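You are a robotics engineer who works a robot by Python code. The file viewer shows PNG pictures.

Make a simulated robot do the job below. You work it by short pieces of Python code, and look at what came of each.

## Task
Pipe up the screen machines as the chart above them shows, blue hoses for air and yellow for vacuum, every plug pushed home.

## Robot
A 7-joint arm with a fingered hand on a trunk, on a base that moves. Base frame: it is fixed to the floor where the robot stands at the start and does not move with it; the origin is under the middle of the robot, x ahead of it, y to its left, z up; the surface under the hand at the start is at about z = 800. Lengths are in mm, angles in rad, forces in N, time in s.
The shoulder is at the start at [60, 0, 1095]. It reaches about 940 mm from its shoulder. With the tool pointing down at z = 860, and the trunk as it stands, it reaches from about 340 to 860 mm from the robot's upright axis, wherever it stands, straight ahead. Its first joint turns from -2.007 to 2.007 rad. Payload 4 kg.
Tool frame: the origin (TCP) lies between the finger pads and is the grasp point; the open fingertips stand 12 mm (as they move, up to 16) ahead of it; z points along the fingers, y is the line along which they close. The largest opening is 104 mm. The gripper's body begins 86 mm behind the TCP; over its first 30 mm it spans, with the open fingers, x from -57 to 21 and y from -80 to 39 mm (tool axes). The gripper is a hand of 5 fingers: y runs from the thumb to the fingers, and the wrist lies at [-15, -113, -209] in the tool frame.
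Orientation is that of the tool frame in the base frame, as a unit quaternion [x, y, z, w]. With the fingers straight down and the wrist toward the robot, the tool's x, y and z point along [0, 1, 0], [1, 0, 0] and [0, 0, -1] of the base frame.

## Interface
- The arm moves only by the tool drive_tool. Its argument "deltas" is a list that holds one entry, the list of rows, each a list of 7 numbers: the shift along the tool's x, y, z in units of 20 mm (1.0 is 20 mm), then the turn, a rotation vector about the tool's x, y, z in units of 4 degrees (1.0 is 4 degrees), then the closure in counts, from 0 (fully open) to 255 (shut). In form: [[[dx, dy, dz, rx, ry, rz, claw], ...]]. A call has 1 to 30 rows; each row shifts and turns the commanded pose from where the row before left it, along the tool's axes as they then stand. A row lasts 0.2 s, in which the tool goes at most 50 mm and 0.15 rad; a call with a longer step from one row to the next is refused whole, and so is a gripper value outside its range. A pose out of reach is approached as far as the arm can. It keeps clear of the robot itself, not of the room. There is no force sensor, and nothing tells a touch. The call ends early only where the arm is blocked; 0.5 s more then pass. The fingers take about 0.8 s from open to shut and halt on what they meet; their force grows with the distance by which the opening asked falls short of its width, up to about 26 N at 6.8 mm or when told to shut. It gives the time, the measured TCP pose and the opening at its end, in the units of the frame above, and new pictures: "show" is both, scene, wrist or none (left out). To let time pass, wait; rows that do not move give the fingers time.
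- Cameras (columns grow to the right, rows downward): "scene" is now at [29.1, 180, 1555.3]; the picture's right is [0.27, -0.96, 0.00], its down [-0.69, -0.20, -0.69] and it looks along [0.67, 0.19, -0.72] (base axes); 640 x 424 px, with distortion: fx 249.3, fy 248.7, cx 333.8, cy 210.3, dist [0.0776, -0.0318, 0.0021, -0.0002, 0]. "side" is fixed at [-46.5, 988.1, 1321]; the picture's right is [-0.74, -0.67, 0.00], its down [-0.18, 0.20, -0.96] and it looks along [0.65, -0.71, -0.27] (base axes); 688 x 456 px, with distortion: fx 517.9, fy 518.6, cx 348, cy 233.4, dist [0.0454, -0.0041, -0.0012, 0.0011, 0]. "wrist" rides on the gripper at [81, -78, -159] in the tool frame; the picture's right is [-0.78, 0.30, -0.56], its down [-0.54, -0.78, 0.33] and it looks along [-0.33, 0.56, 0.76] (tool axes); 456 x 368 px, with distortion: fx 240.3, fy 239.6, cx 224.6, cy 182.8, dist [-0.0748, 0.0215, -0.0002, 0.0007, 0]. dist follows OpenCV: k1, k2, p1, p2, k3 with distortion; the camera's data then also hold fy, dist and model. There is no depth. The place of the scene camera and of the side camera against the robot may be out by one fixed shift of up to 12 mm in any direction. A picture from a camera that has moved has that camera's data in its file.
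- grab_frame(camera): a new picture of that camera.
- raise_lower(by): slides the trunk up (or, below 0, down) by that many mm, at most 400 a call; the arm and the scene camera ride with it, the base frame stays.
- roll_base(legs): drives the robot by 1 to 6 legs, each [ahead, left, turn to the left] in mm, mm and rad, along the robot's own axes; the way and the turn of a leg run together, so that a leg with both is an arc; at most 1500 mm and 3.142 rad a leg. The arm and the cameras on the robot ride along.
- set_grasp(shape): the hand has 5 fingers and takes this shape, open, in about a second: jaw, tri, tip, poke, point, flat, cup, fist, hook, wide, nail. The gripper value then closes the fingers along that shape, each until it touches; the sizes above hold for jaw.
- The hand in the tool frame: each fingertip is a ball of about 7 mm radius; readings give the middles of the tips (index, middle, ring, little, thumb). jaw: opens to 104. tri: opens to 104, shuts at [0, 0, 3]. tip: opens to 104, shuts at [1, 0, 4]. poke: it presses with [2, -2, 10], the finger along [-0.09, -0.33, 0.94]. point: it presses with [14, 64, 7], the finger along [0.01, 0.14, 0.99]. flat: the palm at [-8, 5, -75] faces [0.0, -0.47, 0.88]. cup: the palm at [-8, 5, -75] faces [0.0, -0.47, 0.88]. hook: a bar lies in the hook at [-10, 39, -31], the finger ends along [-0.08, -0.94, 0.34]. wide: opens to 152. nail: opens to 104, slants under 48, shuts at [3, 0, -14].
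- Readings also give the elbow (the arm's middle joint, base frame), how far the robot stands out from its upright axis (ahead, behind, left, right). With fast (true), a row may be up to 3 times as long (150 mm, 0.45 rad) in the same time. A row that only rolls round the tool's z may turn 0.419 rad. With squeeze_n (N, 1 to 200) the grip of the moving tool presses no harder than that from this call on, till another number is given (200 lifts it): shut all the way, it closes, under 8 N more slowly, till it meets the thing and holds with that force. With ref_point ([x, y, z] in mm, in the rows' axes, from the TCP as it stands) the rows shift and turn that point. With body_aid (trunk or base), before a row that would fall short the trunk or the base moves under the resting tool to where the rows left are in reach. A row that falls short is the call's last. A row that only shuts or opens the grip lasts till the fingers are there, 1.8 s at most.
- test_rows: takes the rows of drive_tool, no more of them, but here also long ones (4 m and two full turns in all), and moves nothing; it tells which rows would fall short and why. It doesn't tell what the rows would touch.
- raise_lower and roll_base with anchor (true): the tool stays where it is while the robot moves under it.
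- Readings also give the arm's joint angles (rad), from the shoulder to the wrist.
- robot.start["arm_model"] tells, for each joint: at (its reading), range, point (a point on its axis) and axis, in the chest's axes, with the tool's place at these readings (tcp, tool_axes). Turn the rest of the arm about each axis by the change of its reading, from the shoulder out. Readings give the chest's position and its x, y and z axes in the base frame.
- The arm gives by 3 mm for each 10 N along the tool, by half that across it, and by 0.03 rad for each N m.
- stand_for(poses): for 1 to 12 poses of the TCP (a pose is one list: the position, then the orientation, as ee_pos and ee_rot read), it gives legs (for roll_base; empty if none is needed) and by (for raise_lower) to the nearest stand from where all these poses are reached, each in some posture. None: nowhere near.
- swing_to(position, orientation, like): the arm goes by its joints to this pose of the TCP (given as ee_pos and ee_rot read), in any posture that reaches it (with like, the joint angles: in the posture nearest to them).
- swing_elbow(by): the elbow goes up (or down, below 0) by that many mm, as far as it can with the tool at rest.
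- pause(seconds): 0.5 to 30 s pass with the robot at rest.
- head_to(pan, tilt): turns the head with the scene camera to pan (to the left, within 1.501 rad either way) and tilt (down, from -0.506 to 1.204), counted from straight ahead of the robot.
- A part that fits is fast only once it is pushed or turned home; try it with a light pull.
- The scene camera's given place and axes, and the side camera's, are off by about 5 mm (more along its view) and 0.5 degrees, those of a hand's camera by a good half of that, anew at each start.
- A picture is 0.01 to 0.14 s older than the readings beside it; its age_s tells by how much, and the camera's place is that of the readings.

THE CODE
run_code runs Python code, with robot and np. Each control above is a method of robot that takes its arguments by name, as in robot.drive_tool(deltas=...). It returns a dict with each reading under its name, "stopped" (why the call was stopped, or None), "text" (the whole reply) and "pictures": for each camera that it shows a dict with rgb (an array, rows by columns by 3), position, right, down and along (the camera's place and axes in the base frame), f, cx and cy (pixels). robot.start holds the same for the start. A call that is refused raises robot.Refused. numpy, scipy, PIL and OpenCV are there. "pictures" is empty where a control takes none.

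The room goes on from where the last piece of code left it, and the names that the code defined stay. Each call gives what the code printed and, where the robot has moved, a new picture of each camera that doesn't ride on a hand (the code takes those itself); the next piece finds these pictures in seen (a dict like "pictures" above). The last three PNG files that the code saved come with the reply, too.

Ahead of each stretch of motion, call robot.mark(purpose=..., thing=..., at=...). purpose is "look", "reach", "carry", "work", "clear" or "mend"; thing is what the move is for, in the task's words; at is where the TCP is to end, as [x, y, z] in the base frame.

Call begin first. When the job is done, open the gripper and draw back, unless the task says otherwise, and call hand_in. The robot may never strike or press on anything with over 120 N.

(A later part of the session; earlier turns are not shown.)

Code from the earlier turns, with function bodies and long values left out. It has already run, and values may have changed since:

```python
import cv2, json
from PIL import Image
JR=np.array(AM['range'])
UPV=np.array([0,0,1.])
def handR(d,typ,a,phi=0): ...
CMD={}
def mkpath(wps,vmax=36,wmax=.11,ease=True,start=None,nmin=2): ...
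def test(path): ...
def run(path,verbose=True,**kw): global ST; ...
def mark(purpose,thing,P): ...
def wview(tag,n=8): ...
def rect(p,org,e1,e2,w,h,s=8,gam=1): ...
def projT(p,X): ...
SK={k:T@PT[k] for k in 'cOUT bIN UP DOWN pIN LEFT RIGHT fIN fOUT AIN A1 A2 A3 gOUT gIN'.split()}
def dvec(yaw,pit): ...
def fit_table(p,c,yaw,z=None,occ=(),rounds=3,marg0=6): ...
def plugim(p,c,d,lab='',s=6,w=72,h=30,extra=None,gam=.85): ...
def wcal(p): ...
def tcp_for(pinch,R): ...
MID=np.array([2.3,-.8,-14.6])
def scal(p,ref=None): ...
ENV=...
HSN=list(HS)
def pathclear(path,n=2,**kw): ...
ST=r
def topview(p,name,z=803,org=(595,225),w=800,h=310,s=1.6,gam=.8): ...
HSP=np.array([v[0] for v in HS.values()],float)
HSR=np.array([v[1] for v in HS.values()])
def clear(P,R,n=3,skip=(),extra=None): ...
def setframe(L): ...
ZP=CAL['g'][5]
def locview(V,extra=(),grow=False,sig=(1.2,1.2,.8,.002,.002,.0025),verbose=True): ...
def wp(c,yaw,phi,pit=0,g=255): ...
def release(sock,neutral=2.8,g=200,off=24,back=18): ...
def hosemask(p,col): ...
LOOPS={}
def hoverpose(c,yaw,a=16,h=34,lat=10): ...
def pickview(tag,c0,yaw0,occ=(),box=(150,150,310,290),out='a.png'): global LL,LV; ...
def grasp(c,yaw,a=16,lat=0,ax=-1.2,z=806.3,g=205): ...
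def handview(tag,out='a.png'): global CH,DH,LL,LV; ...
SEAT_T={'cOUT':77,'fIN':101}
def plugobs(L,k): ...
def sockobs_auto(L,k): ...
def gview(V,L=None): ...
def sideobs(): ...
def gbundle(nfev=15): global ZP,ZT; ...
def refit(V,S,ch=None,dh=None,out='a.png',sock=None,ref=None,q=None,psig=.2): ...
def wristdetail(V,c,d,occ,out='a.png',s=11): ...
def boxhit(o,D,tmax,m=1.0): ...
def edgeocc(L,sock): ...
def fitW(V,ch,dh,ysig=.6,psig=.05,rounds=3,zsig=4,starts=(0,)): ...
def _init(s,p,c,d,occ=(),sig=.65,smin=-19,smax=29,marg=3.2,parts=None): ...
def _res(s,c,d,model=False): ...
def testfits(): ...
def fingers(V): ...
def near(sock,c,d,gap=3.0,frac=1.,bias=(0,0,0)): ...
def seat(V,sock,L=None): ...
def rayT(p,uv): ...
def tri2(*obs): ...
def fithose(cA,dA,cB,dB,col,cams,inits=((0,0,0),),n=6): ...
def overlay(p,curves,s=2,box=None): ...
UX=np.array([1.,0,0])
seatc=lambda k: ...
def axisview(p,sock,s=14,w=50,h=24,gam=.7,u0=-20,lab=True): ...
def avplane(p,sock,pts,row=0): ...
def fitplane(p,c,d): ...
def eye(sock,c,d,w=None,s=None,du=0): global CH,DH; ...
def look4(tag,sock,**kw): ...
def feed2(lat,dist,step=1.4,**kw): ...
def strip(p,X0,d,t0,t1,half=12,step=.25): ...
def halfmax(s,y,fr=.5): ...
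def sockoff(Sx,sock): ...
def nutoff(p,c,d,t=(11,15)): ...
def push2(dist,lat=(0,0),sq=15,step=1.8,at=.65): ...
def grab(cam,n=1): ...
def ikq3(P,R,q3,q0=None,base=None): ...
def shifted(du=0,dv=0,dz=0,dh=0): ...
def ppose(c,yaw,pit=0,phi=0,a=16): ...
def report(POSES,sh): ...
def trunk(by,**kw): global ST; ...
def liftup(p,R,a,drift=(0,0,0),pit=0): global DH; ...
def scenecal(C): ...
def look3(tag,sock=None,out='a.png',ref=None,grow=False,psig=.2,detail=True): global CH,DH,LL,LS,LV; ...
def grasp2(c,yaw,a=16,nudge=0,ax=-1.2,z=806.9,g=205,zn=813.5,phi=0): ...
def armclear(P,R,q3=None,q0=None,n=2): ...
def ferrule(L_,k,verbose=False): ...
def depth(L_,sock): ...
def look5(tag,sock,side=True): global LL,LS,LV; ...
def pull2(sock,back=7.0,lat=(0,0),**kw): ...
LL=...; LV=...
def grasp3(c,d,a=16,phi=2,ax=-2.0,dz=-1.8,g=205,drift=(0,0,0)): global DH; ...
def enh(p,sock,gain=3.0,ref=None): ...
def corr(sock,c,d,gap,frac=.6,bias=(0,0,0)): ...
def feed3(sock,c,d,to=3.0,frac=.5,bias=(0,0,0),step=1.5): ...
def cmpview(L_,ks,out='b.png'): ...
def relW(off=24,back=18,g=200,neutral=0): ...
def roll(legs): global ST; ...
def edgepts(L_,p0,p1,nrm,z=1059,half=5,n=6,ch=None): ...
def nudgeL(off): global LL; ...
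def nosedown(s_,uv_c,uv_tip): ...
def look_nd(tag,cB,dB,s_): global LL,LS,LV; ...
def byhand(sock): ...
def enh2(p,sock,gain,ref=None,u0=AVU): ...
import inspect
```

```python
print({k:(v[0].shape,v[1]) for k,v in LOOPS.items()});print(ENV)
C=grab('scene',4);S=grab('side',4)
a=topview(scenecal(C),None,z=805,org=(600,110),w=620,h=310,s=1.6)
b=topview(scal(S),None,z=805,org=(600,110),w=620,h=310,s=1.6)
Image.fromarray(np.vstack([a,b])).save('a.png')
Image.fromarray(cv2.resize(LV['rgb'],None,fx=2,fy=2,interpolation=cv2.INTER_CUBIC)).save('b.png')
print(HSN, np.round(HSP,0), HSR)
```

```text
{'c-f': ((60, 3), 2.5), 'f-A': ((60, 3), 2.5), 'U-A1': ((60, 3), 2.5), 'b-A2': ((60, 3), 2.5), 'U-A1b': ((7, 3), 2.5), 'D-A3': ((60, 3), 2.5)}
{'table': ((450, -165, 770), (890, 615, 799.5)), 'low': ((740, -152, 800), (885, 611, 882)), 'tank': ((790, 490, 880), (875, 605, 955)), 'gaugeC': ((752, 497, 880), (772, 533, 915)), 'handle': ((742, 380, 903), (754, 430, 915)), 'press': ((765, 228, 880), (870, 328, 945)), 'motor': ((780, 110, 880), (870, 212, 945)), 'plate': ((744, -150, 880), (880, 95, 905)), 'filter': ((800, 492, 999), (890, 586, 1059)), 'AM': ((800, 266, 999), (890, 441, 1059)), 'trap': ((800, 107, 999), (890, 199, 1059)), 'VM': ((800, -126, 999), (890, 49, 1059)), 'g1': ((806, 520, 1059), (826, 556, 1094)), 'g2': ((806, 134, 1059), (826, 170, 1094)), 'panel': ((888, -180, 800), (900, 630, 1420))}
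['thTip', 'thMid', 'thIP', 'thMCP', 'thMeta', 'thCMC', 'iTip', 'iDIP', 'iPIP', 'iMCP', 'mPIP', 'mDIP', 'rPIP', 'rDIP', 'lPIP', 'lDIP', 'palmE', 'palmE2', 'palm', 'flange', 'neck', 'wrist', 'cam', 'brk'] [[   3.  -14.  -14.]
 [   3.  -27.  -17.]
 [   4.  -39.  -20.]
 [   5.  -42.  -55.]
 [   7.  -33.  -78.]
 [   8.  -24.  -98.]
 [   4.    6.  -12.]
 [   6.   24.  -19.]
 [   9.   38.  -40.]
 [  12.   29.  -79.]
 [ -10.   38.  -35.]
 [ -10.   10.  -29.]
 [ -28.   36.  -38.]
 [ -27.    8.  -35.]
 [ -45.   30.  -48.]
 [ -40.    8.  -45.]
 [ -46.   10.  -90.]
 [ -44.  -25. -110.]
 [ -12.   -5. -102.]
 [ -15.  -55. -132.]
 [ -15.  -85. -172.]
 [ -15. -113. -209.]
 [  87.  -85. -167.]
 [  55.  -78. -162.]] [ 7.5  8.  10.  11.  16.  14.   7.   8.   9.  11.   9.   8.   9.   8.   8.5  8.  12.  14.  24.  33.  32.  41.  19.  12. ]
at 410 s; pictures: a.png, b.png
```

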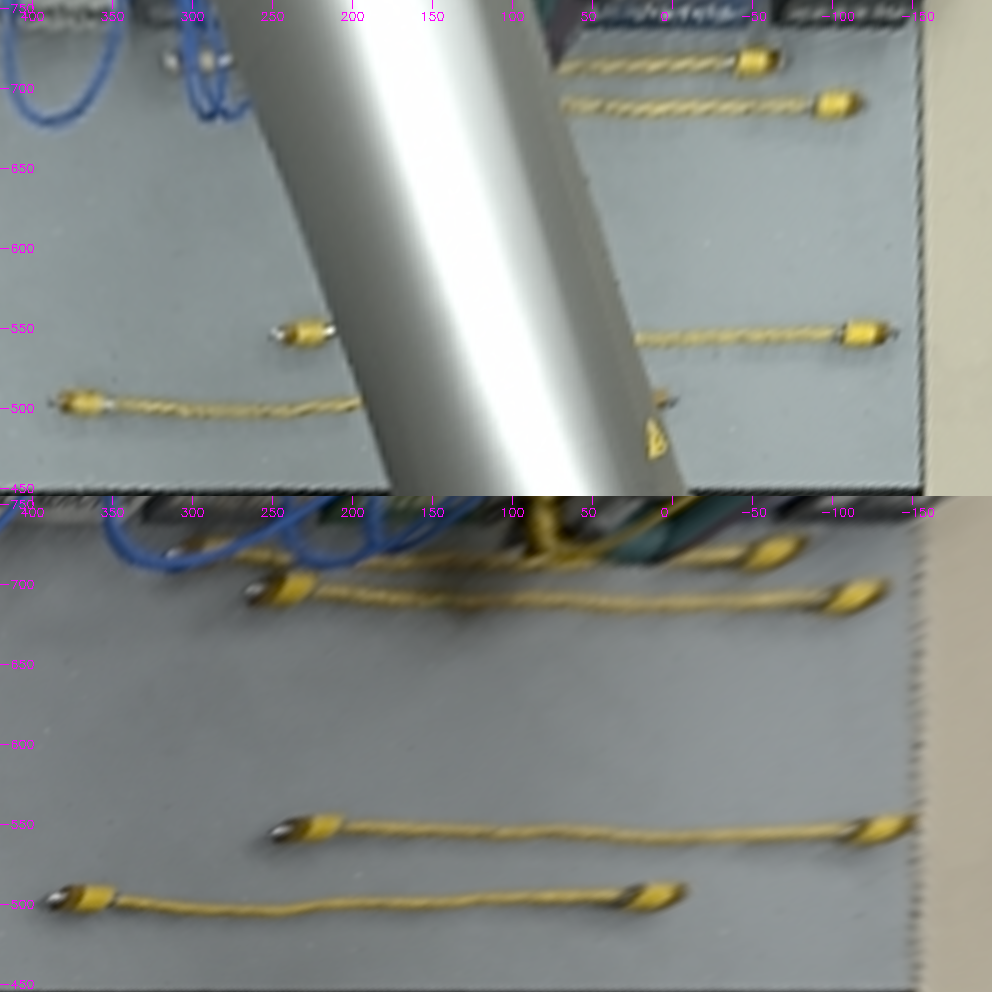

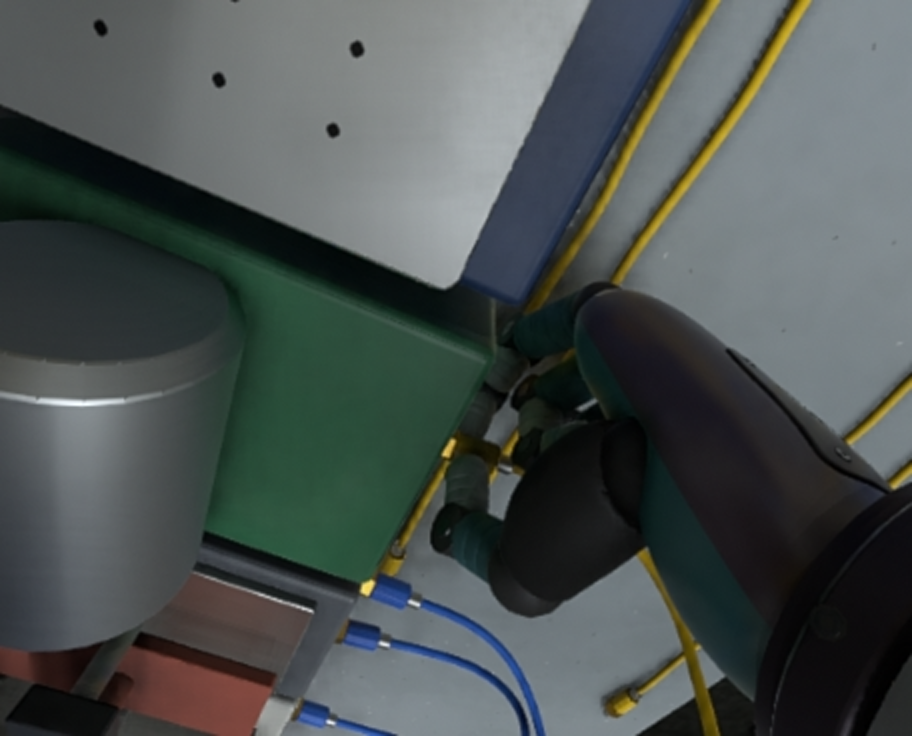

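```python
print(np.round(ST['fingertips'],1))
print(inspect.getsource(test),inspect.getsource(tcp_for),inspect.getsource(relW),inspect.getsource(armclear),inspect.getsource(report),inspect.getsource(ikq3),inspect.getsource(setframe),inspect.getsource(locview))
W=relW('pIN') if False else None
```

```text
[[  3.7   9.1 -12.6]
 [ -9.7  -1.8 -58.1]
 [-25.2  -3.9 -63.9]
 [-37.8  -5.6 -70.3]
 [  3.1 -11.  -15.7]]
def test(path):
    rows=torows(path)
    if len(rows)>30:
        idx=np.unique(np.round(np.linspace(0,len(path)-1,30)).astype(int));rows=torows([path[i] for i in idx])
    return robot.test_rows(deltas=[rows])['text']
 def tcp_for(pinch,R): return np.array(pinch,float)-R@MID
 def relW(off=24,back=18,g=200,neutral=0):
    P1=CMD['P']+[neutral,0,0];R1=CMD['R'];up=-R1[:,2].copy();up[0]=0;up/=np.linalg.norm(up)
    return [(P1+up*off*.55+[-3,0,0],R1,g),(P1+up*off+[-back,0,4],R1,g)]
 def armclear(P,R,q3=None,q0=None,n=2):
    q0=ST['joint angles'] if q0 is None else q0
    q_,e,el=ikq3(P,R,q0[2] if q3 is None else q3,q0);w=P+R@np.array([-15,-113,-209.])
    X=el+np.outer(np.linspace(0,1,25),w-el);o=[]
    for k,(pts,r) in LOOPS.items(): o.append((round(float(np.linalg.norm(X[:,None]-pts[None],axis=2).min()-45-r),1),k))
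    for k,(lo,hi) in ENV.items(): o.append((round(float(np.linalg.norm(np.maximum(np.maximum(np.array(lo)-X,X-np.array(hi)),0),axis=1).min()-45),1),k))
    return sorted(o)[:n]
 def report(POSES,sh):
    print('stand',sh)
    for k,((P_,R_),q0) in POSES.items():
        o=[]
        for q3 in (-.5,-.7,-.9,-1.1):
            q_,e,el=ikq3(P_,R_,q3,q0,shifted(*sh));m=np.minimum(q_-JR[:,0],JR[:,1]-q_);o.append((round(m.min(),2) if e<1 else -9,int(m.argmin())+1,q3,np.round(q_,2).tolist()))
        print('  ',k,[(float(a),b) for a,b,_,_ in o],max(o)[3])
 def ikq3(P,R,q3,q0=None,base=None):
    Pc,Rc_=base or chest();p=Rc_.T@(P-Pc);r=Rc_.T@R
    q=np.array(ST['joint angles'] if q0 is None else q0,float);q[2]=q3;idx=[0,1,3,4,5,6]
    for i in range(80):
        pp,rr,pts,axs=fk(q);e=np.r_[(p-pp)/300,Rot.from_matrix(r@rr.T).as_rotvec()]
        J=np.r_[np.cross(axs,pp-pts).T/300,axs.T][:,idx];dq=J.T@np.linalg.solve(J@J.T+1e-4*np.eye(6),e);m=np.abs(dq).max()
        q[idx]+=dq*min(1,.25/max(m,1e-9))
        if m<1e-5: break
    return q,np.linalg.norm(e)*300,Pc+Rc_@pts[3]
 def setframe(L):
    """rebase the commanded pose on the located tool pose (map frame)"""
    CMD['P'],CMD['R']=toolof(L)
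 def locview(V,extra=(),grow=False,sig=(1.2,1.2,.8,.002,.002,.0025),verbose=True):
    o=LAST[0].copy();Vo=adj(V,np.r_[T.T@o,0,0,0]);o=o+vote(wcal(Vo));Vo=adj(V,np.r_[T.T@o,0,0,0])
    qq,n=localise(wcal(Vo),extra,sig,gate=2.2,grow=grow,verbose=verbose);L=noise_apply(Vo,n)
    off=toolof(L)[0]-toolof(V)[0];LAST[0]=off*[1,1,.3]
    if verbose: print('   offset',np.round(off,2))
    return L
at 410 s; pictures: none, as the robot has not moved
```

```python
print(MID)
Rh=handR(UX,'A',15,0)
def hk(u,v,z,R=Rh,g=240): return (tcp_for([u,v,z],R),R,g)
st=(CMD['P']+[1.4,0,0],CMD['R'],200)
W=relW(neutral=1.4);W[1]=(W[1][0]+[0,0,8],W[1][1],200)
Rm=handR(UX,'A',15,35)
wps=W+[hk(700,70,872,Rm,220),hk(712,-50,842)]
path=mkpath(wps,vmax=34,start=st)
print(len(path),pathclear(path[3:],4,extra=LOOPS));print(test(path))
for p in [hk(728.5,-50,807.3),hk(640,-40,807.3)]:
    print(clear(p[0],p[1],5,extra=LOOPS),armclear(p[0],p[1]))
POS={}
for nm,(c,yw) in {'Y2R':((612,-88),-105),'Y2Rb':((600,-88),-115),'Y2Rc':((612,-88),-95),'Y1R':((622,-40),-105)}.items():
    P_,R_=ppose(np.r_[c,807],yw);POS[nm]=((P_,R_),ST['joint angles']);print(nm,clear(P_,R_,2,skip=('table',),extra=LOOPS),armclear(P_,R_))
report(POS,(0,0,0))
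print(JR)
```

```text
[  2.3  -0.8 -14.6]
14 [(17.6, 'iDIP', 'low', 10), (18.8, 'iDIP', 'low', 9), (21.0, 'iDIP', 'low', 8), (23.9, 'iDIP', 'low', 7)]
every row is in reach
fingertips at the last pose, as now bent (base frame): [[716.0, 30.0, 839.0], [690.0, 38.0, 879.0], [673.0, 38.0, 882.0], [660.0, 38.0, 884.0], [711.0, 50.0, 842.0]]
[(-1.3, 'iTip', 'table'), (-0.1, 'thTip', 'table'), (1.1, 'iDIP', 'low'), (1.3, 'thIP', 'low'), (2.2, 'iTip', 'low')] [(73.9, 'plate'), (89.0, 'low')]
[(-1.3, 'iTip', 'table'), (-0.1, 'thTip', 'table'), (2.3, 'thMid', 'table'), (3.5, 'thIP', 'table'), (5.0, 'iDIP', 'table')] [(146.1, 'table'), (146.3, 'plate')]
Y2R [(21.2, 'wrist', 'VM'), (27.9, 'neck', 'plate')] [(17.2, 'VM'), (39.3, 'plate')]
Y2Rb [(28.3, 'wrist', 'VM'), (32.4, 'neck', 'plate')] [(24.3, 'VM'), (40.0, 'plate')]
Y2Rc [(29.8, 'wrist', 'VM'), (32.8, 'neck', 'plate')] [(25.8, 'VM'), (40.3, 'plate')]
Y1R [(11.4, 'wrist', 'VM'), (22.7, 'neck', 'plate')] [(7.4, 'VM'), (39.1, 'plate')]
stand (0, 0, 0)
   Y2R [(-0.06, 7), (0.04, 7), (0.13, 7), (0.22, 7)] [-0.15, 1.59, -1.1, 1.02, 0.8, 1.63, 2.78]
   Y2Rb [(-0.16, 7), (-0.06, 7), (0.03, 7), (0.11, 7)] [-0.11, 1.59, -1.1, 1.02, 0.86, 1.69, 2.89]
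   Y2Rc [(0.05, 7), (0.16, 7), (0.26, 7), (0.36, 7)] [-0.22, 1.58, -1.1, 1.1, 0.75, 1.53, 2.64]
   Y1R [(-0.12, 7), (-0.02, 7), (0.08, 7), (0.16, 7)] [-0.24, 1.59, -1.1, 1.04, 0.84, 1.66, 2.84]
[[-1.95477  1.95477]
 [-0.31416  2.70526]
 [-2.56563  2.56563]
 [ 0.03491  2.6529 ]
 [-2.86234  2.86234]
 [-2.00713  2.00713]
 [-3.00197  3.00197]]
at 410 s; pictures: scene, side
```

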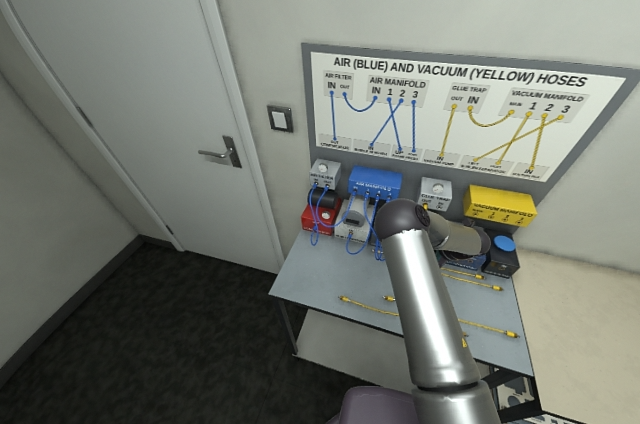

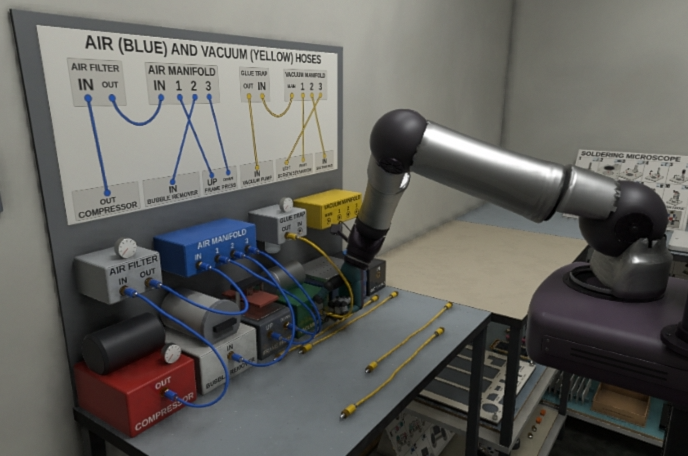

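```python
from scipy.optimize import minimize
def simrake(vh,u_end,dv=0,mp=1.0,ell2=1400,mu=.6,steps=14):
    # two planar rods, plug segments rigid; unit: hose weight = 1
    seg=np.r_[15.4*1,15.4,[315/21]*21,15.4,15.4];N=len(seg)
    EI=ell2*(0.8+mp)
    wgt=np.zeros(N+1);wgt[2:-2]=1/22;wgt[[0,-1]]=mp*.25;wgt[[1,-2]]=mp*.5;wgt[[2,-3]]+=mp*.25
    kb=np.ones(N-1)*EI/15;kb[[0,-1]]*=200;kb[[1,-2]]*=2
    rad=np.r_[4,6.3,3.2,[2.5]*(N-5),3.2,6.3,4]
    def pts(x):
        th=x[2:]/100;d=np.c_[np.cos(th),np.sin(th)]*seg[:,None];return x[:2]+np.vstack([[0,0],np.cumsum(d,0)]),d
    rods=[np.r_[716,294+15.4,[-np.pi/2*100]*N],np.r_[693,241+15.4,[-np.pi/2*100-1]*N]]
    out=[]
    for s in range(1,steps+1):
        f=np.array([728+(u_end-728)*s/steps,vh+dv*s/steps])
        for k in (0,1):
            X0,_=pts(rods[k]);off=9.5+5*k
            def cost(x):
                X,d=pts(x);th=x[2:]/100;dt=np.diff(th);E=.5*(kb*dt**2).sum();g=np.zeros(N);g[1:]+=kb*dt;g[:-1]-=kb*dt
                D=X-X0;n=np.sqrt((D**2).sum(1)+.01);E+=mu*(wgt*n).sum();G=mu*(wgt/n)[:,None]*D
                for vv in(-7,7):
                    v=f[1]+vv;i=np.searchsorted(-X[:,1],-v)-1
                    if 0<=i<N:
                        t=(X[i,1]-v)/(X[i,1]-X[i+1,1]);u=X[i,0]*(1-t)+X[i+1,0]*t;pen=u-(f[0]-off)
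                        if pen>0:
                            E+=pen**2;sl=(X[i+1,0]-X[i,0])/(X[i+1,1]-X[i,1]);nn=np.array([1,-sl]);G[i]+=2*pen*(1-t)*nn;G[i+1]+=2*pen*t*nn
                Gs=np.cumsum(G[::-1],0)[::-1];g+=-Gs[1:,0]*d[:,1]+Gs[1:,1]*d[:,0]
                return E,np.r_[Gs[0],g/100]
            rods[k]=minimize(cost,rods[k],jac=True,method='L-BFGS-B',options=dict(maxiter=400)).x
    for k in (0,1):
        X,_=pts(rods[k]);out.append((np.round(X[-2]).tolist(),round(np.degrees(rods[k][-1]/100)),np.round(X[1]).tolist()))
    return out
import time
t0=time.time()
for vh in(-34,-15,5,25):
    for ue in(650,620):
        print(vh,ue,simrake(vh,ue),simrake(vh,ue,mp=.4,ell2=2000))
print(time.time()-t0)
```

```text
-34 650 [([637.0, -33.0], -124, [716.0, 294.0]), ([658.0, -93.0], -62, [693.0, 240.0])] [([638.0, -30.0], -130, [716.0, 294.0]), ([642.0, -96.0], -81, [693.0, 241.0])]
-34 620 [([622.0, -19.0], -145, [716.0, 294.0]), ([618.0, -88.0], -72, [693.0, 240.0])] [([624.0, -18.0], -143, [714.0, 297.0]), ([594.0, -85.0], -98, [693.0, 241.0])]
-15 650 [([637.0, -38.0], -97, [716.0, 294.0]), ([670.0, -90.0], -57, [693.0, 239.0])] [([628.0, -30.0], -120, [716.0, 294.0]), ([655.0, -95.0], -70, [693.0, 240.0])]
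-15 620 [([602.0, -21.0], -123, [716.0, 294.0]), ([638.0, -83.0], -55, [693.0, 237.0])] [([605.0, -12.0], -141, [716.0, 294.0]), ([617.0, -88.0], -76, [694.0, 240.0])]
5 650 [([646.0, -39.0], -79, [716.0, 293.0]), ([679.0, -91.0], -57, [693.0, 236.0])] [([627.0, -34.0], -104, [716.0, 294.0]), ([671.0, -92.0], -62, [694.0, 238.0])]
5 620 [([609.0, -29.0], -90, [716.0, 293.0]), ([654.0, -79.0], -49, [692.0, 234.0])] [([591.0, -14.0], -126, [716.0, 294.0]), ([635.0, -85.0], -64, [694.0, 237.0])]
25 650 [([665.0, -36.0], -61, [716.0, 292.0]), ([683.0, -92.0], -61, [692.0, 235.0])] [([643.0, -39.0], -84, [717.0, 293.0]), ([681.0, -92.0], -61, [694.0, 235.0])]
25 620 [([623.0, -29.0], -72, [716.0, 292.0]), ([671.0, -82.0], -48, [688.0, 225.0])] [([593.0, -23.0], -105, [717.0, 294.0]), ([657.0, -83.0], -54, [692.0, 230.0])]
26.284017324447632
at 410 s; pictures: none, as the robot has not moved
```

```python
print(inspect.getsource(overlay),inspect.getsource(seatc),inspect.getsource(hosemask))
Lp=locview(wview('x',2),verbose=False)
X=fithose(seatc('gOUT'),UX,seatc('pIN'),UX,'y',[scal(S),wcal(Lp)],inits=((0,0,-20),(0,40,-20),(0,-40,-20)))
print(np.round(X[::5]))
ims=[]
for p in (scal(S),wcal(Lp),scenecal(C)):
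    im=p['rgb'].copy();uv=projT(p,X);c_=uv.mean(0)
    im=cv2.resize(im,None,fx=2,fy=2,interpolation=cv2.INTER_CUBIC)
    for a,b in uv[::2]: cv2.circle(im,(int(a*2+.5),int(b*2+.5)),1,(255,0,0),-1)
    x0=int(np.clip(c_[0]*2-180,0,im.shape[1]-360));y0=int(np.clip(c_[1]*2-200,0,im.shape[0]-400));ims.append(im[y0:y0+400,x0:x0+360])
Image.fromarray(np.hstack(ims)).save('a.png')
```

```text
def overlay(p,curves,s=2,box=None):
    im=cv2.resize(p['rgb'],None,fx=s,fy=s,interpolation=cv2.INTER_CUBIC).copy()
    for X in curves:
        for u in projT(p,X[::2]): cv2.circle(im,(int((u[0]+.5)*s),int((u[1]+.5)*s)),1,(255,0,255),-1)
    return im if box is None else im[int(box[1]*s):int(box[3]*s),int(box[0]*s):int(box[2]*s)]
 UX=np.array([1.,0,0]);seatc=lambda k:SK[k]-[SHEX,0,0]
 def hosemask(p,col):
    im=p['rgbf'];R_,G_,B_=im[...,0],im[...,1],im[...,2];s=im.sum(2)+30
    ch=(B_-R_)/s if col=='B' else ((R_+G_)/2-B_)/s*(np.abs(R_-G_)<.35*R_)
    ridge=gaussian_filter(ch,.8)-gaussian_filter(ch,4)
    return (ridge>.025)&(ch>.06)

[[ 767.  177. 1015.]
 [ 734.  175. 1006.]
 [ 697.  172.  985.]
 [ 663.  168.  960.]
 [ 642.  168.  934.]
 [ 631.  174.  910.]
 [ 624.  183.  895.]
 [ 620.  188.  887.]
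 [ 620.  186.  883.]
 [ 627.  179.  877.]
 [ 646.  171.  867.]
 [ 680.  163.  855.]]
at 410 s; pictures: a.png
```

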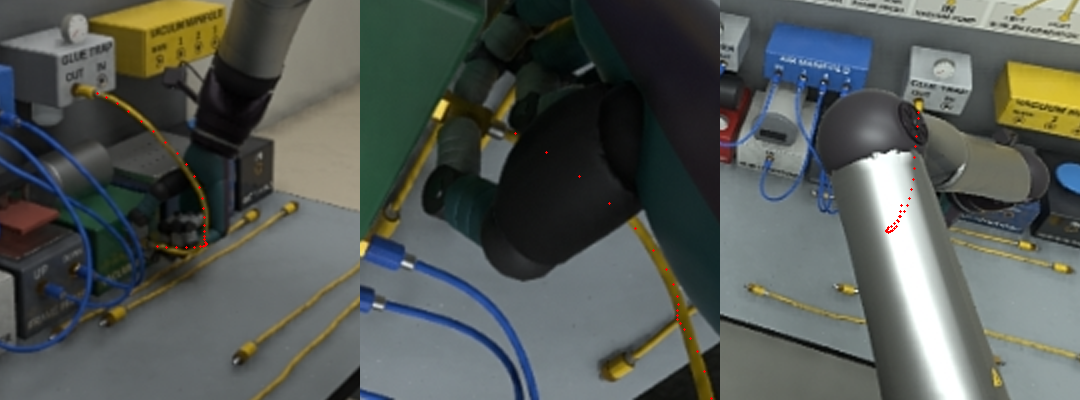

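```python
LOOPS['g-p']=(X,2.5)
Rh=handR(dvec(np.radians(3),0),'A',17,6)
for p in [hk(725,18,808.5,Rh),hk(680,18,808.5,Rh),hk(625,18,808.5,Rh)]:
    print(clear(p[0],p[1],6,extra=LOOPS),armclear(p[0],p[1]))
Hh=hk(714,18,836,Rh)
W=relW(neutral=1.4);W[1]=(W[1][0]+[0,0,8],W[1][1],200)
wps=W+[hk(703,80,868,handR(UX,'A',17,36),215),Hh]
path=mkpath(wps,vmax=34,start=st)
print(len(path),pathclear(path[3:],4,extra=LOOPS),min(armclear(p[0],p[1])[0] for p in path));t_=test(path);print(t_)
if 'every row' in t_:
    mark('clear','vacuum pump IN plug',W[1][0])
    release('pIN',neutral=1.4)
    mark('reach','yellow hoses lying under the machines',Hh[0])
    run(mkpath(wps,vmax=34))
    LV=wview('hook',3);LL=locview(LV,grow=True)
    Image.fromarray(np.hstack([cv2.resize(LV['rgb'],None,fx=1.5,fy=1.5,interpolation=cv2.INTER_CUBIC)[:500],topview(wcal(LL),None,z=802.6,org=(705,0),w=160,h=125,s=4)])).save('a.png')
    print(np.round(ST['fingertips'],1))
```

```text
[(-0.7, 'iTip', 'table'), (2.5, 'thTip', 'table'), (3.4, 'iDIP', 'low'), (3.7, 'iDIP', 'table'), (4.9, 'iPIP', 'low'), (5.3, 'iTip', 'low')] [(26.6, 'g-p'), (91.4, 'plate')]
[(-0.7, 'iTip', 'table'), (2.5, 'thTip', 'table'), (3.7, 'iDIP', 'table'), (6.2, 'thMid', 'table'), (8.6, 'thIP', 'table'), (9.6, 'rPIP', 'table')] [(46.1, 'g-p'), (126.4, 'plate')]
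[(-0.7, 'iTip', 'table'), (2.5, 'thTip', 'table'), (3.7, 'iDIP', 'table'), (6.2, 'thMid', 'table'), (8.6, 'thIP', 'table'), (9.6, 'rPIP', 'table')] [(82.9, 'g-p'), (155.6, 'table')]
13 [(14.4, 'iDIP', 'low', 9), (15.6, 'iDIP', 'low', 8), (17.9, 'iDIP', 'low', 7), (21.1, 'iDIP', 'low', 6)] (46.0, 'g-p')
every row is in reach
fingertips at the last pose, as now bent (base frame): [[710.0, 98.0, 833.0], [683.0, 100.0, 873.0], [666.0, 99.0, 875.0], [653.0, 98.0, 877.0], [705.0, 117.0, 837.0]]
t 414.9 P [716.1  18.3 821.1] err [ 0.1 -0.6 -0.3] roterr [ 0.04 -0.29 -0.21] gap 6.4 idx [3.7, 10.4, -13.8] th [2.6, -10.3, -14.4] q [-0.73  1.56 -1.24  1.65  1.4   0.65  0.85] elb [ 428.  363. 1141.]
loc hook specks 7 matched 6 shift [-0.15 -0.25 -0.12] [ 0.02 -0.01 -0.05] rms px 0.13
   offset [ 0.6   1.04 -0.35]
[[  3.7  10.4 -13.8]
 [ -7.5  -4.1 -46.5]
 [-24.4  -7.4 -55.8]
 [-35.3  -7.6 -61.5]
 [  2.6 -10.3 -14.4]]
at 415 s; pictures: scene, side, a.png
```

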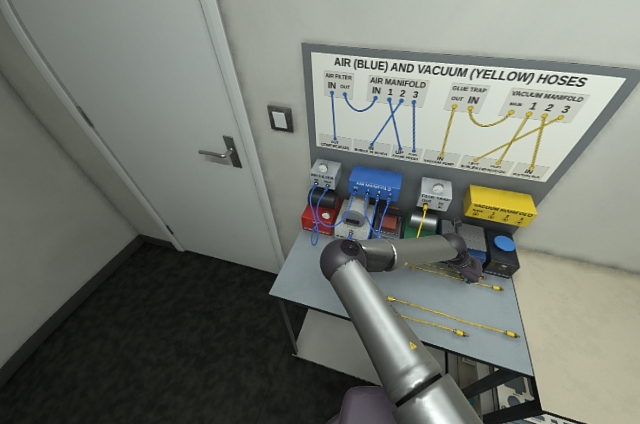

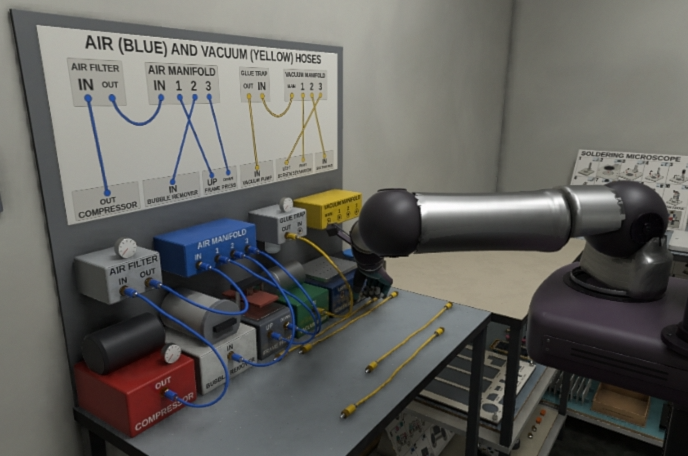

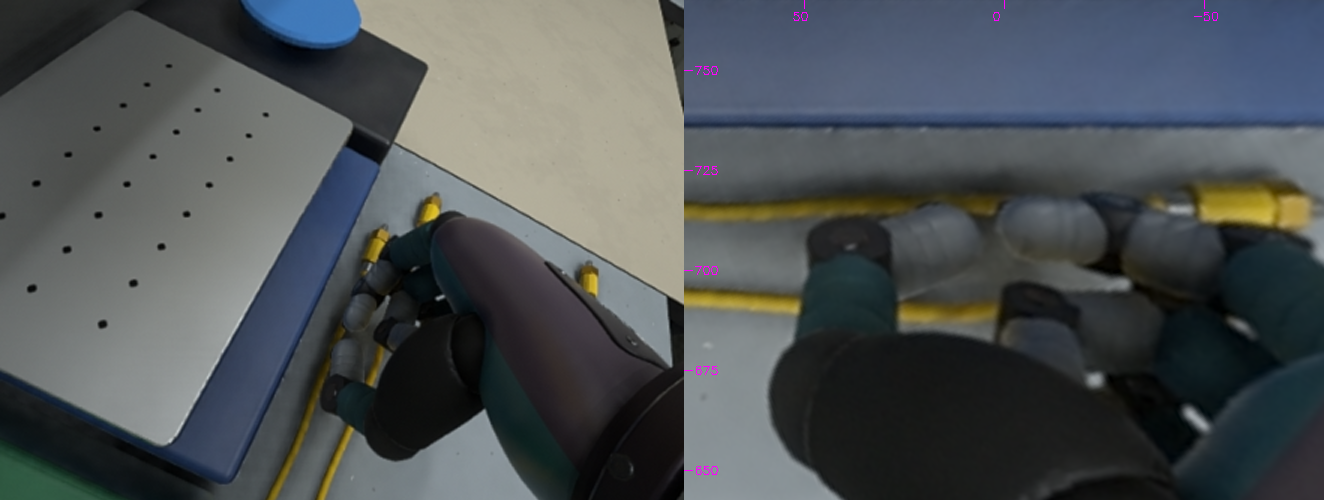

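```python
setframe(LL)
R3=handR(dvec(np.radians(4),0),'A',17,3);R0=handR(dvec(np.radians(2),0),'A',15,0.5)
p1=mkpath([hk(724.5,19,823,R3),hk(726,19,813,R3),hk(725,19,808.2,R3)],vmax=9)
p2=mkpath([hk(705,19,807.5,R0),hk(622,19,807.5,R0)],vmax=14,start=p1[-1])
path=p1+p2
print(len(path),pathclear(path,4,skip=('table',),extra=LOOPS),min(armclear(p[0],p[1])[0] for p in path));t_=test(path);print(t_)
if 'every row' in t_:
    mark('work','rake the two yellow hoses out from under the machines',path[-1][0])
    run(path)
    C=grab('scene',3);S=grab('side',3);LV=wview('rake',3)
    a=topview(scenecal(C),None,z=805,org=(630,110),w=620,h=250,s=1.6)
    b=topview(scal(S),None,z=805,org=(630,110),w=620,h=250,s=1.6)
    Image.fromarray(np.vstack([a,b])).save('a.png')
    Image.fromarray(cv2.resize(LV['rgb'],None,fx=2,fy=2,interpolation=cv2.INTER_CUBIC)).save('b.png')
```

```text
16 [(2.1, 'iDIP', 'low', 3), (2.3, 'iDIP', 'low', 4), (3.0, 'iDIP', 'low', 5), (3.5, 'iDIP', 'low', 2)] (13.2, 'g-p')
every row is in reach
fingertips at the last pose, as now bent (base frame): [[618.0, 87.0, 808.0], [596.0, 97.0, 837.0], [577.0, 97.0, 842.0], [564.0, 96.0, 845.0], [613.0, 107.0, 809.0]]
t 418.6 P [623.   18.3 794.6] err [-0.5 -0.   1.8] roterr [0.1  0.19 0.29] gap 6.5 idx [2.2, 10.5, -13.1] th [2.0, -10.9, -15.0] q [-0.9   1.59 -1.14  1.91  1.54  0.51  0.73] elb [ 384.  407. 1131.]
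at 419 s; pictures: scene, side, a.png, b.png
```

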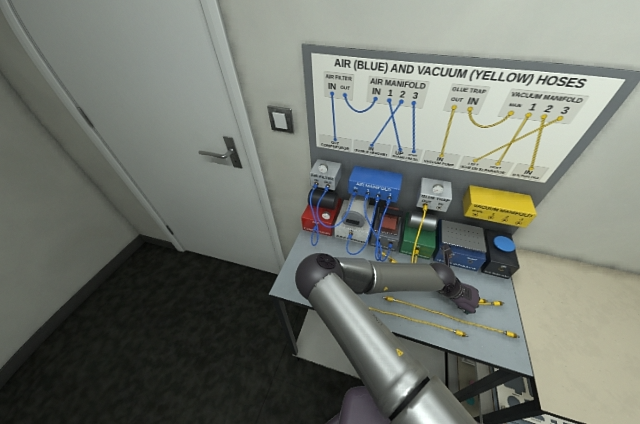

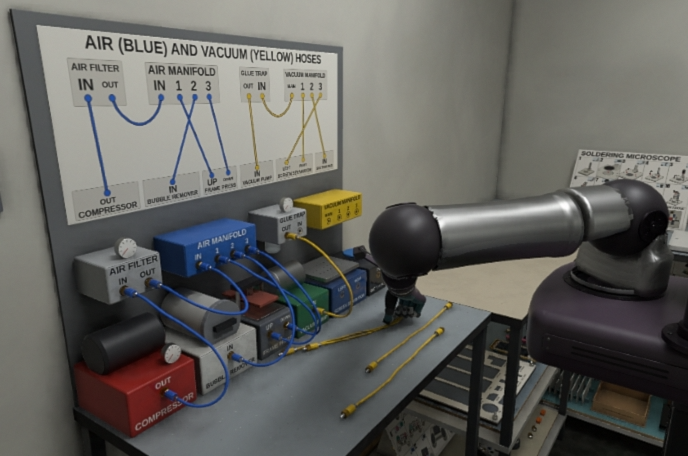

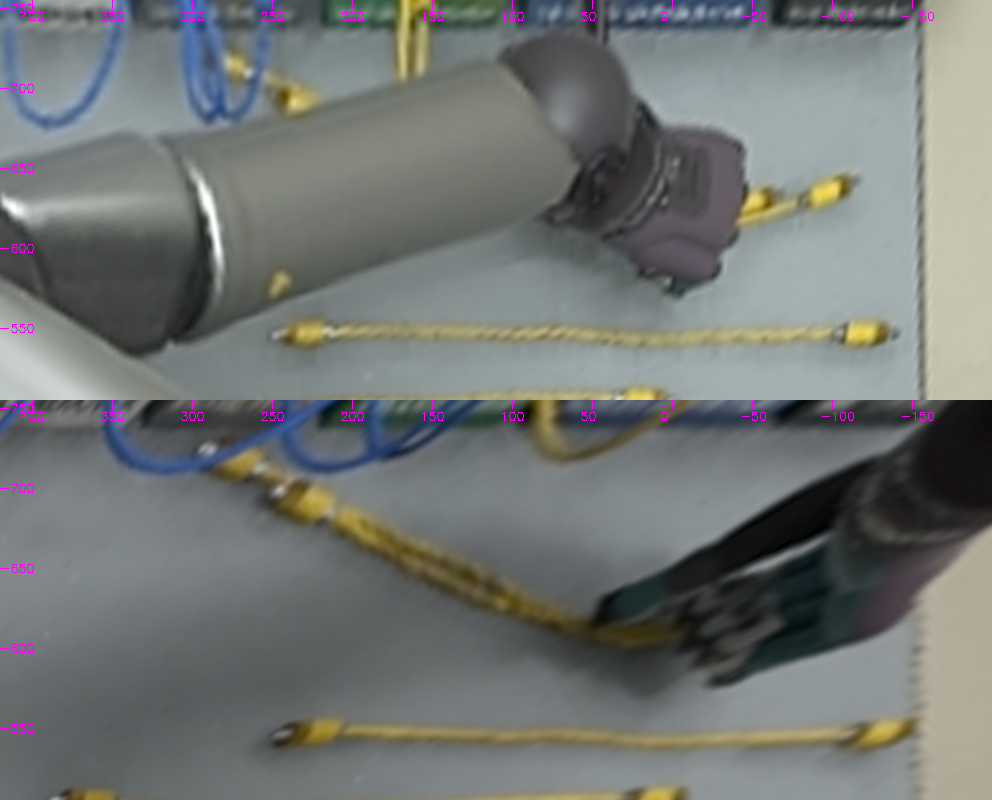

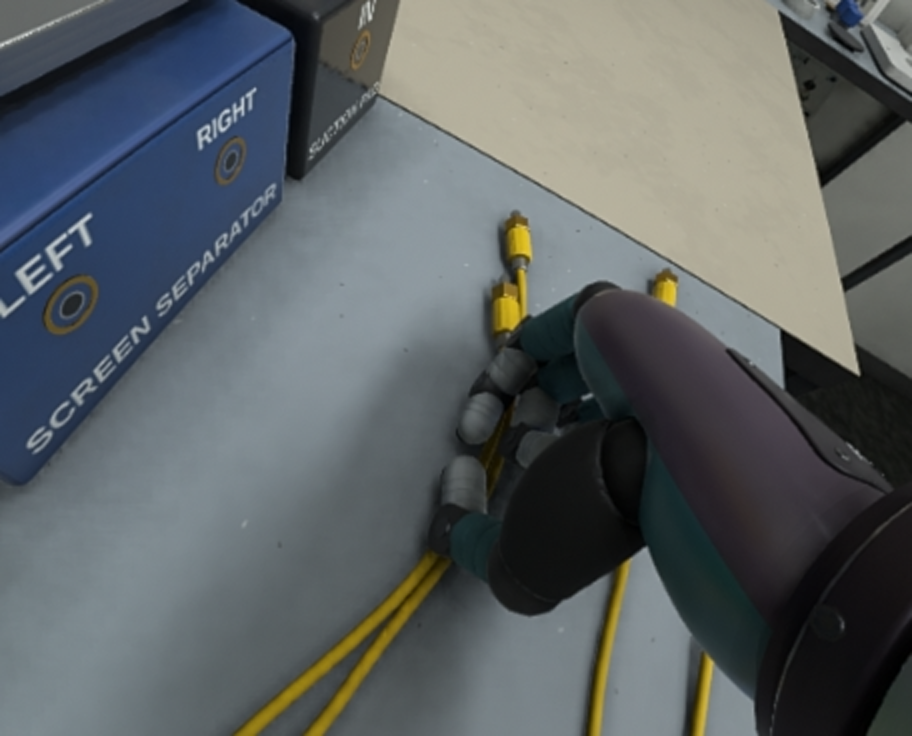

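```python
LL=locview(LV,grow=True);q=wcal(LL)
c2,y2,e=fit_table(q,np.r_[635,-96,ZP],np.radians(-68),z=ZP,occ=fingers(LL),rounds=3,marg0=6);print(np.round(c2,1),np.degrees(y2),e)
c1,y1,e=fit_table(q,np.r_[630,-50,ZP],np.radians(-68),z=ZP,occ=fingers(LL),rounds=3,marg0=6);print(np.round(c1,1),np.degrees(y1),e)
Image.fromarray(np.hstack([topview(q,None,z=ZP,org=(630,-60),w=160,h=100,s=4),cv2.resize(plugim(q,c2,dvec(y2,0),s=6,w=80,h=50),(640,400))])).save('a.png')
# sockets seen from here
ims=[]
for k in('LEFT','RIGHT','sIN'):
    im=rect(q,SK[k],(0,-1,0),(0,0,-1),24,24,14,.8).copy();cv2.drawMarker(im,(168,168),(255,0,255),0,20,1);ims.append(im)
Image.fromarray(np.hstack(ims)).save('b.png')
P_,R_=ppose(np.r_[c2[:2],807],np.degrees(y2));print(clear(P_,R_,3,skip=('table',),extra=LOOPS),armclear(P_,R_))
Hv=hoverpose(c2,np.degrees(y2),h=30,lat=4)
wps=[(CMD['P']+[2,-4,20],CMD['R'],235),Hv]
path=mkpath(wps);print(len(path),pathclear(path,3,skip=('table',),extra=LOOPS),test(path))
```

```text
loc rake specks 13 matched 6 shift [0.27 0.34 1.21] [-0.02 -0.   -0.  ] rms px 0.09
   offset [0.27 0.43 1.1 ]
[633.9 -98.4 806.4] -67.977617181283 8.874312219519732
[625.3 -52.8 806.4] -79.281541443743 16.725796771182512
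[(41.0, 'neck', 'plate'), (45.9, 'flange', 'plate'), (48.0, 'wrist', 'VM')] [(44.0, 'VM'), (45.1, 'plate')]
14 [(43.7, 'wrist', 'VM', 13), (47.6, 'wrist', 'VM', 12), (49.6, 'cam', 'g-p', 0)] every row is in reach
fingertips at the last pose, as now bent (base frame): [[636.0, -21.0, 838.0], [638.0, 2.0, 867.0], [632.0, 20.0, 871.0], [626.0, 31.0, 874.0], [654.0, -10.0, 839.0]]
at 419 s; pictures: scene, side, a.png, b.png
```

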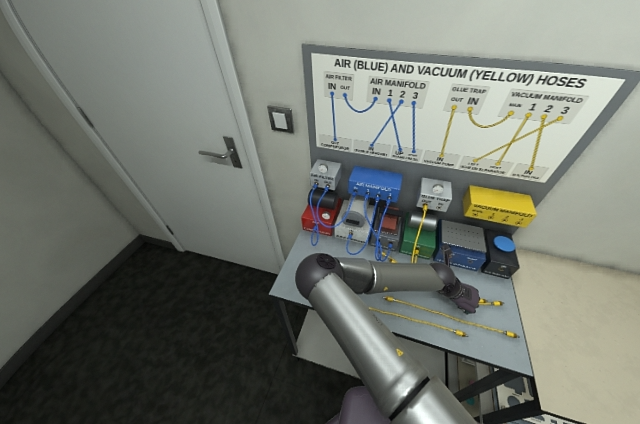

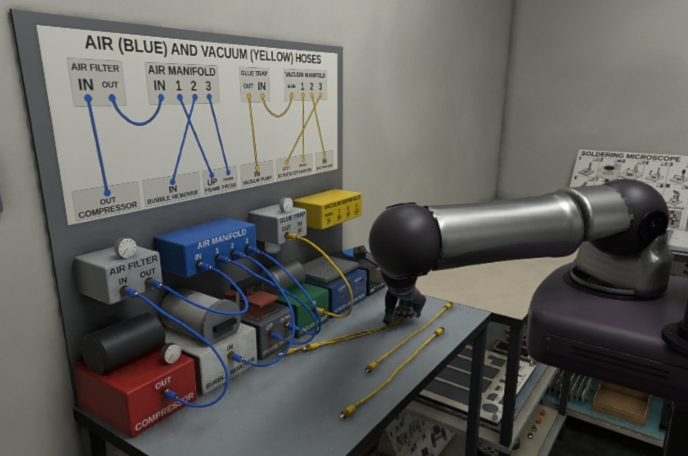

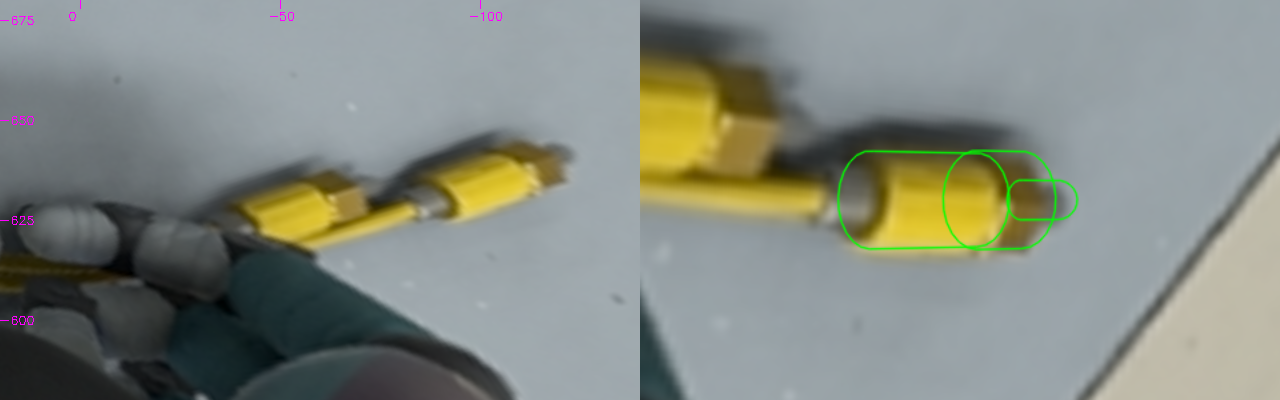

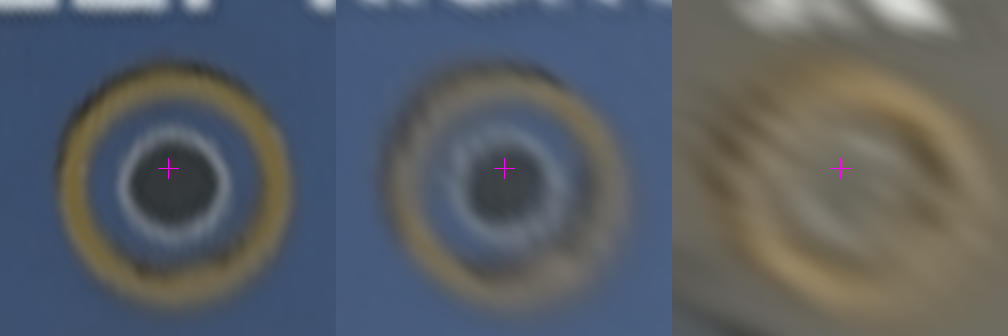

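```python
QR=q
mark('reach','yellow hose plug for screen separator LEFT',ppose(np.r_[c2[:2],807],np.degrees(y2))[0])
run(path)
c,yw=pickview('y2r',c2,np.degrees(y2))
import types
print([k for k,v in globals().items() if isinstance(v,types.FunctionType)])
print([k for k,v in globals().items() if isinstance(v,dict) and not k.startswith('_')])
```

```text
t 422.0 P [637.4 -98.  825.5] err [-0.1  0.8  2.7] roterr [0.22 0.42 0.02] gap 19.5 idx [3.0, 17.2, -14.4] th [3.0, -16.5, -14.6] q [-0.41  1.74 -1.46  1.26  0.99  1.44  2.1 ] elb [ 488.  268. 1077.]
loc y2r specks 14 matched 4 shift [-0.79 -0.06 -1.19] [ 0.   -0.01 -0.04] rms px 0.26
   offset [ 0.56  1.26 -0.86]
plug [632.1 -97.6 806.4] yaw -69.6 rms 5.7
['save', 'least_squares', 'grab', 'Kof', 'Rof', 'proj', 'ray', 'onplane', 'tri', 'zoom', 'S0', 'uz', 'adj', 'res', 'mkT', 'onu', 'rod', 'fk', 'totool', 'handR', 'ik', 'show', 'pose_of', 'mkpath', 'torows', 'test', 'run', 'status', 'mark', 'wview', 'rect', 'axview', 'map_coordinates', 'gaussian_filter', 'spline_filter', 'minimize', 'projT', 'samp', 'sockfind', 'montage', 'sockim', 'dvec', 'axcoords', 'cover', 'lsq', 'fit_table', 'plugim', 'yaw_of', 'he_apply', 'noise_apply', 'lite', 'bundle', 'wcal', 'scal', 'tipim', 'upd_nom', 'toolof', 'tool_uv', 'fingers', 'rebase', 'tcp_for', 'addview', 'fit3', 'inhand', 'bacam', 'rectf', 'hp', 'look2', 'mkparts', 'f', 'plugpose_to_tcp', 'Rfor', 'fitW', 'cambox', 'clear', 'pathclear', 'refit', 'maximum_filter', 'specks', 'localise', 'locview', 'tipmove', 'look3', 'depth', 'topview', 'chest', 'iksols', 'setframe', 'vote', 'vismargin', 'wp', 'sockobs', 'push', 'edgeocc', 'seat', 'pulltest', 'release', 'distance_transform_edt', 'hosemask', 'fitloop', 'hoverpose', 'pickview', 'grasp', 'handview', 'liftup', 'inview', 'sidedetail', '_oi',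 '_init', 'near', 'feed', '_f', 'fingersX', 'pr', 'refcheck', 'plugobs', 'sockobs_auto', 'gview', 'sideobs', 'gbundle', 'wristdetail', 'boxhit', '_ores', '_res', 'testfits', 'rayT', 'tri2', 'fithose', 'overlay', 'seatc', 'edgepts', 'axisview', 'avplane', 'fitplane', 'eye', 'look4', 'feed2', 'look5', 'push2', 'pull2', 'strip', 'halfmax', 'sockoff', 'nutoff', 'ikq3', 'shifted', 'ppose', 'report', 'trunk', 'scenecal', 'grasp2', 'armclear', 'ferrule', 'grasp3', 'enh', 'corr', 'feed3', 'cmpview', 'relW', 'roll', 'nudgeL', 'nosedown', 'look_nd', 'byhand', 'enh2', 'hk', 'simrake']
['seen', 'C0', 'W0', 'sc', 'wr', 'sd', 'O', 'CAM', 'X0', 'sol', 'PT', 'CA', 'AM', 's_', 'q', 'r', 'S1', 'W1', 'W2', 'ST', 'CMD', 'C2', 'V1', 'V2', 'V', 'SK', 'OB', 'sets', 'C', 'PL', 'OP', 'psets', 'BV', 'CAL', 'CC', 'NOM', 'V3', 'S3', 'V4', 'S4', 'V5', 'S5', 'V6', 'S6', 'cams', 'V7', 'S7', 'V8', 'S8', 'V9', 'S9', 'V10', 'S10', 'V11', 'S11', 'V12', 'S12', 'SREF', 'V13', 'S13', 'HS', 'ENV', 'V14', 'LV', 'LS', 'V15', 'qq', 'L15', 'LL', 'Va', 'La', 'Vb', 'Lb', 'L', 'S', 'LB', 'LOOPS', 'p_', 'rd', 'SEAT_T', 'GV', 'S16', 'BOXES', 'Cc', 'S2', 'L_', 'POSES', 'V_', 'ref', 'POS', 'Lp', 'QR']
at 422 s; pictures: scene, side, a.png
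```

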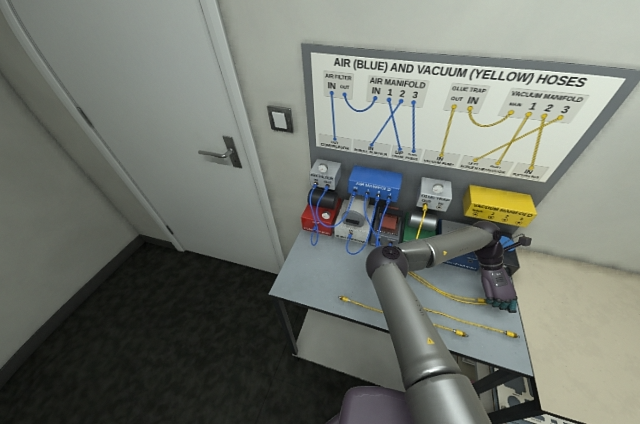

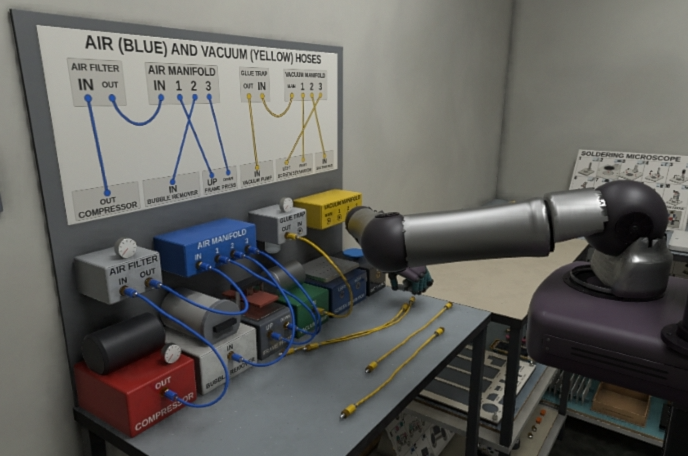

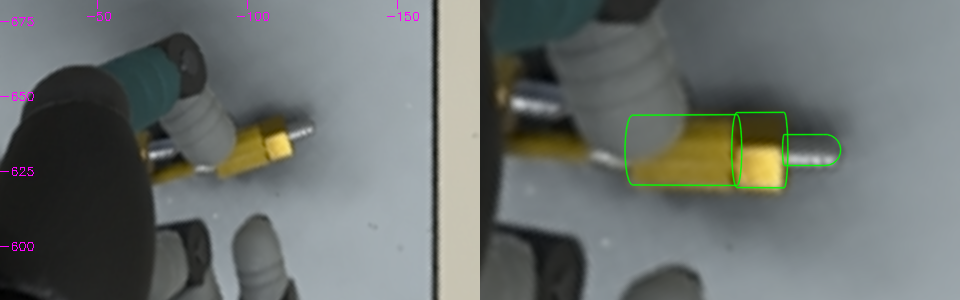

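```python
import linecache
ks=sorted([k for k in linecache.cache if k.startswith('code')],key=lambda s:int(s[4:]))
c=c+np.cross(dvec(np.radians(yw),0),UPV)*.4
mark('reach','yellow hose plug for glue trap IN',ppose(np.r_[c[:2],807],yw)[0])
p,R=grasp(c,yw,a=16,ax=-1.6,z=806.0)
mark('carry','yellow hose plug to glue trap IN',SK['gIN']-[30,-12,8])
liftup(p,R,16,drift=(-5,0,0));c,d=handview('holdY2R')
```

```text
[(40.6, 'neck', 'plate', 4), (43.1, 'neck', 'plate', 3)]
t 424.0 P [631.6 -99.  793.6] err [ 0.6 -0.7  2.3] roterr [-0.22 -0.24  0.17] gap 11.2 idx [4.6, 11.1, -13.5] th [2.9, -13.6, -15.9] q [-0.4   1.78 -1.42  1.24  1.01  1.41  2.16] elb [ 484.  264. 1062.]
t 425.7 P [627.3 -99.3 820.7] err [ 1.2 -1.1  0.4] roterr [-0.14 -0.15  0.16] gap 6.8 idx [3.2, 10.3, -13.0] th [3.1, -13.1, -15.3] q [-0.42  1.73 -1.44  1.3   0.99  1.43  2.11] elb [ 486.  273. 1078.]
inhand [  2.6  -1.4 -12.3] [0.962 0.016 0.272] [6.2] mid [  3.2  -1.4 -14.2] apart 23.5
at 426 s; pictures: scene, side, a.png
```

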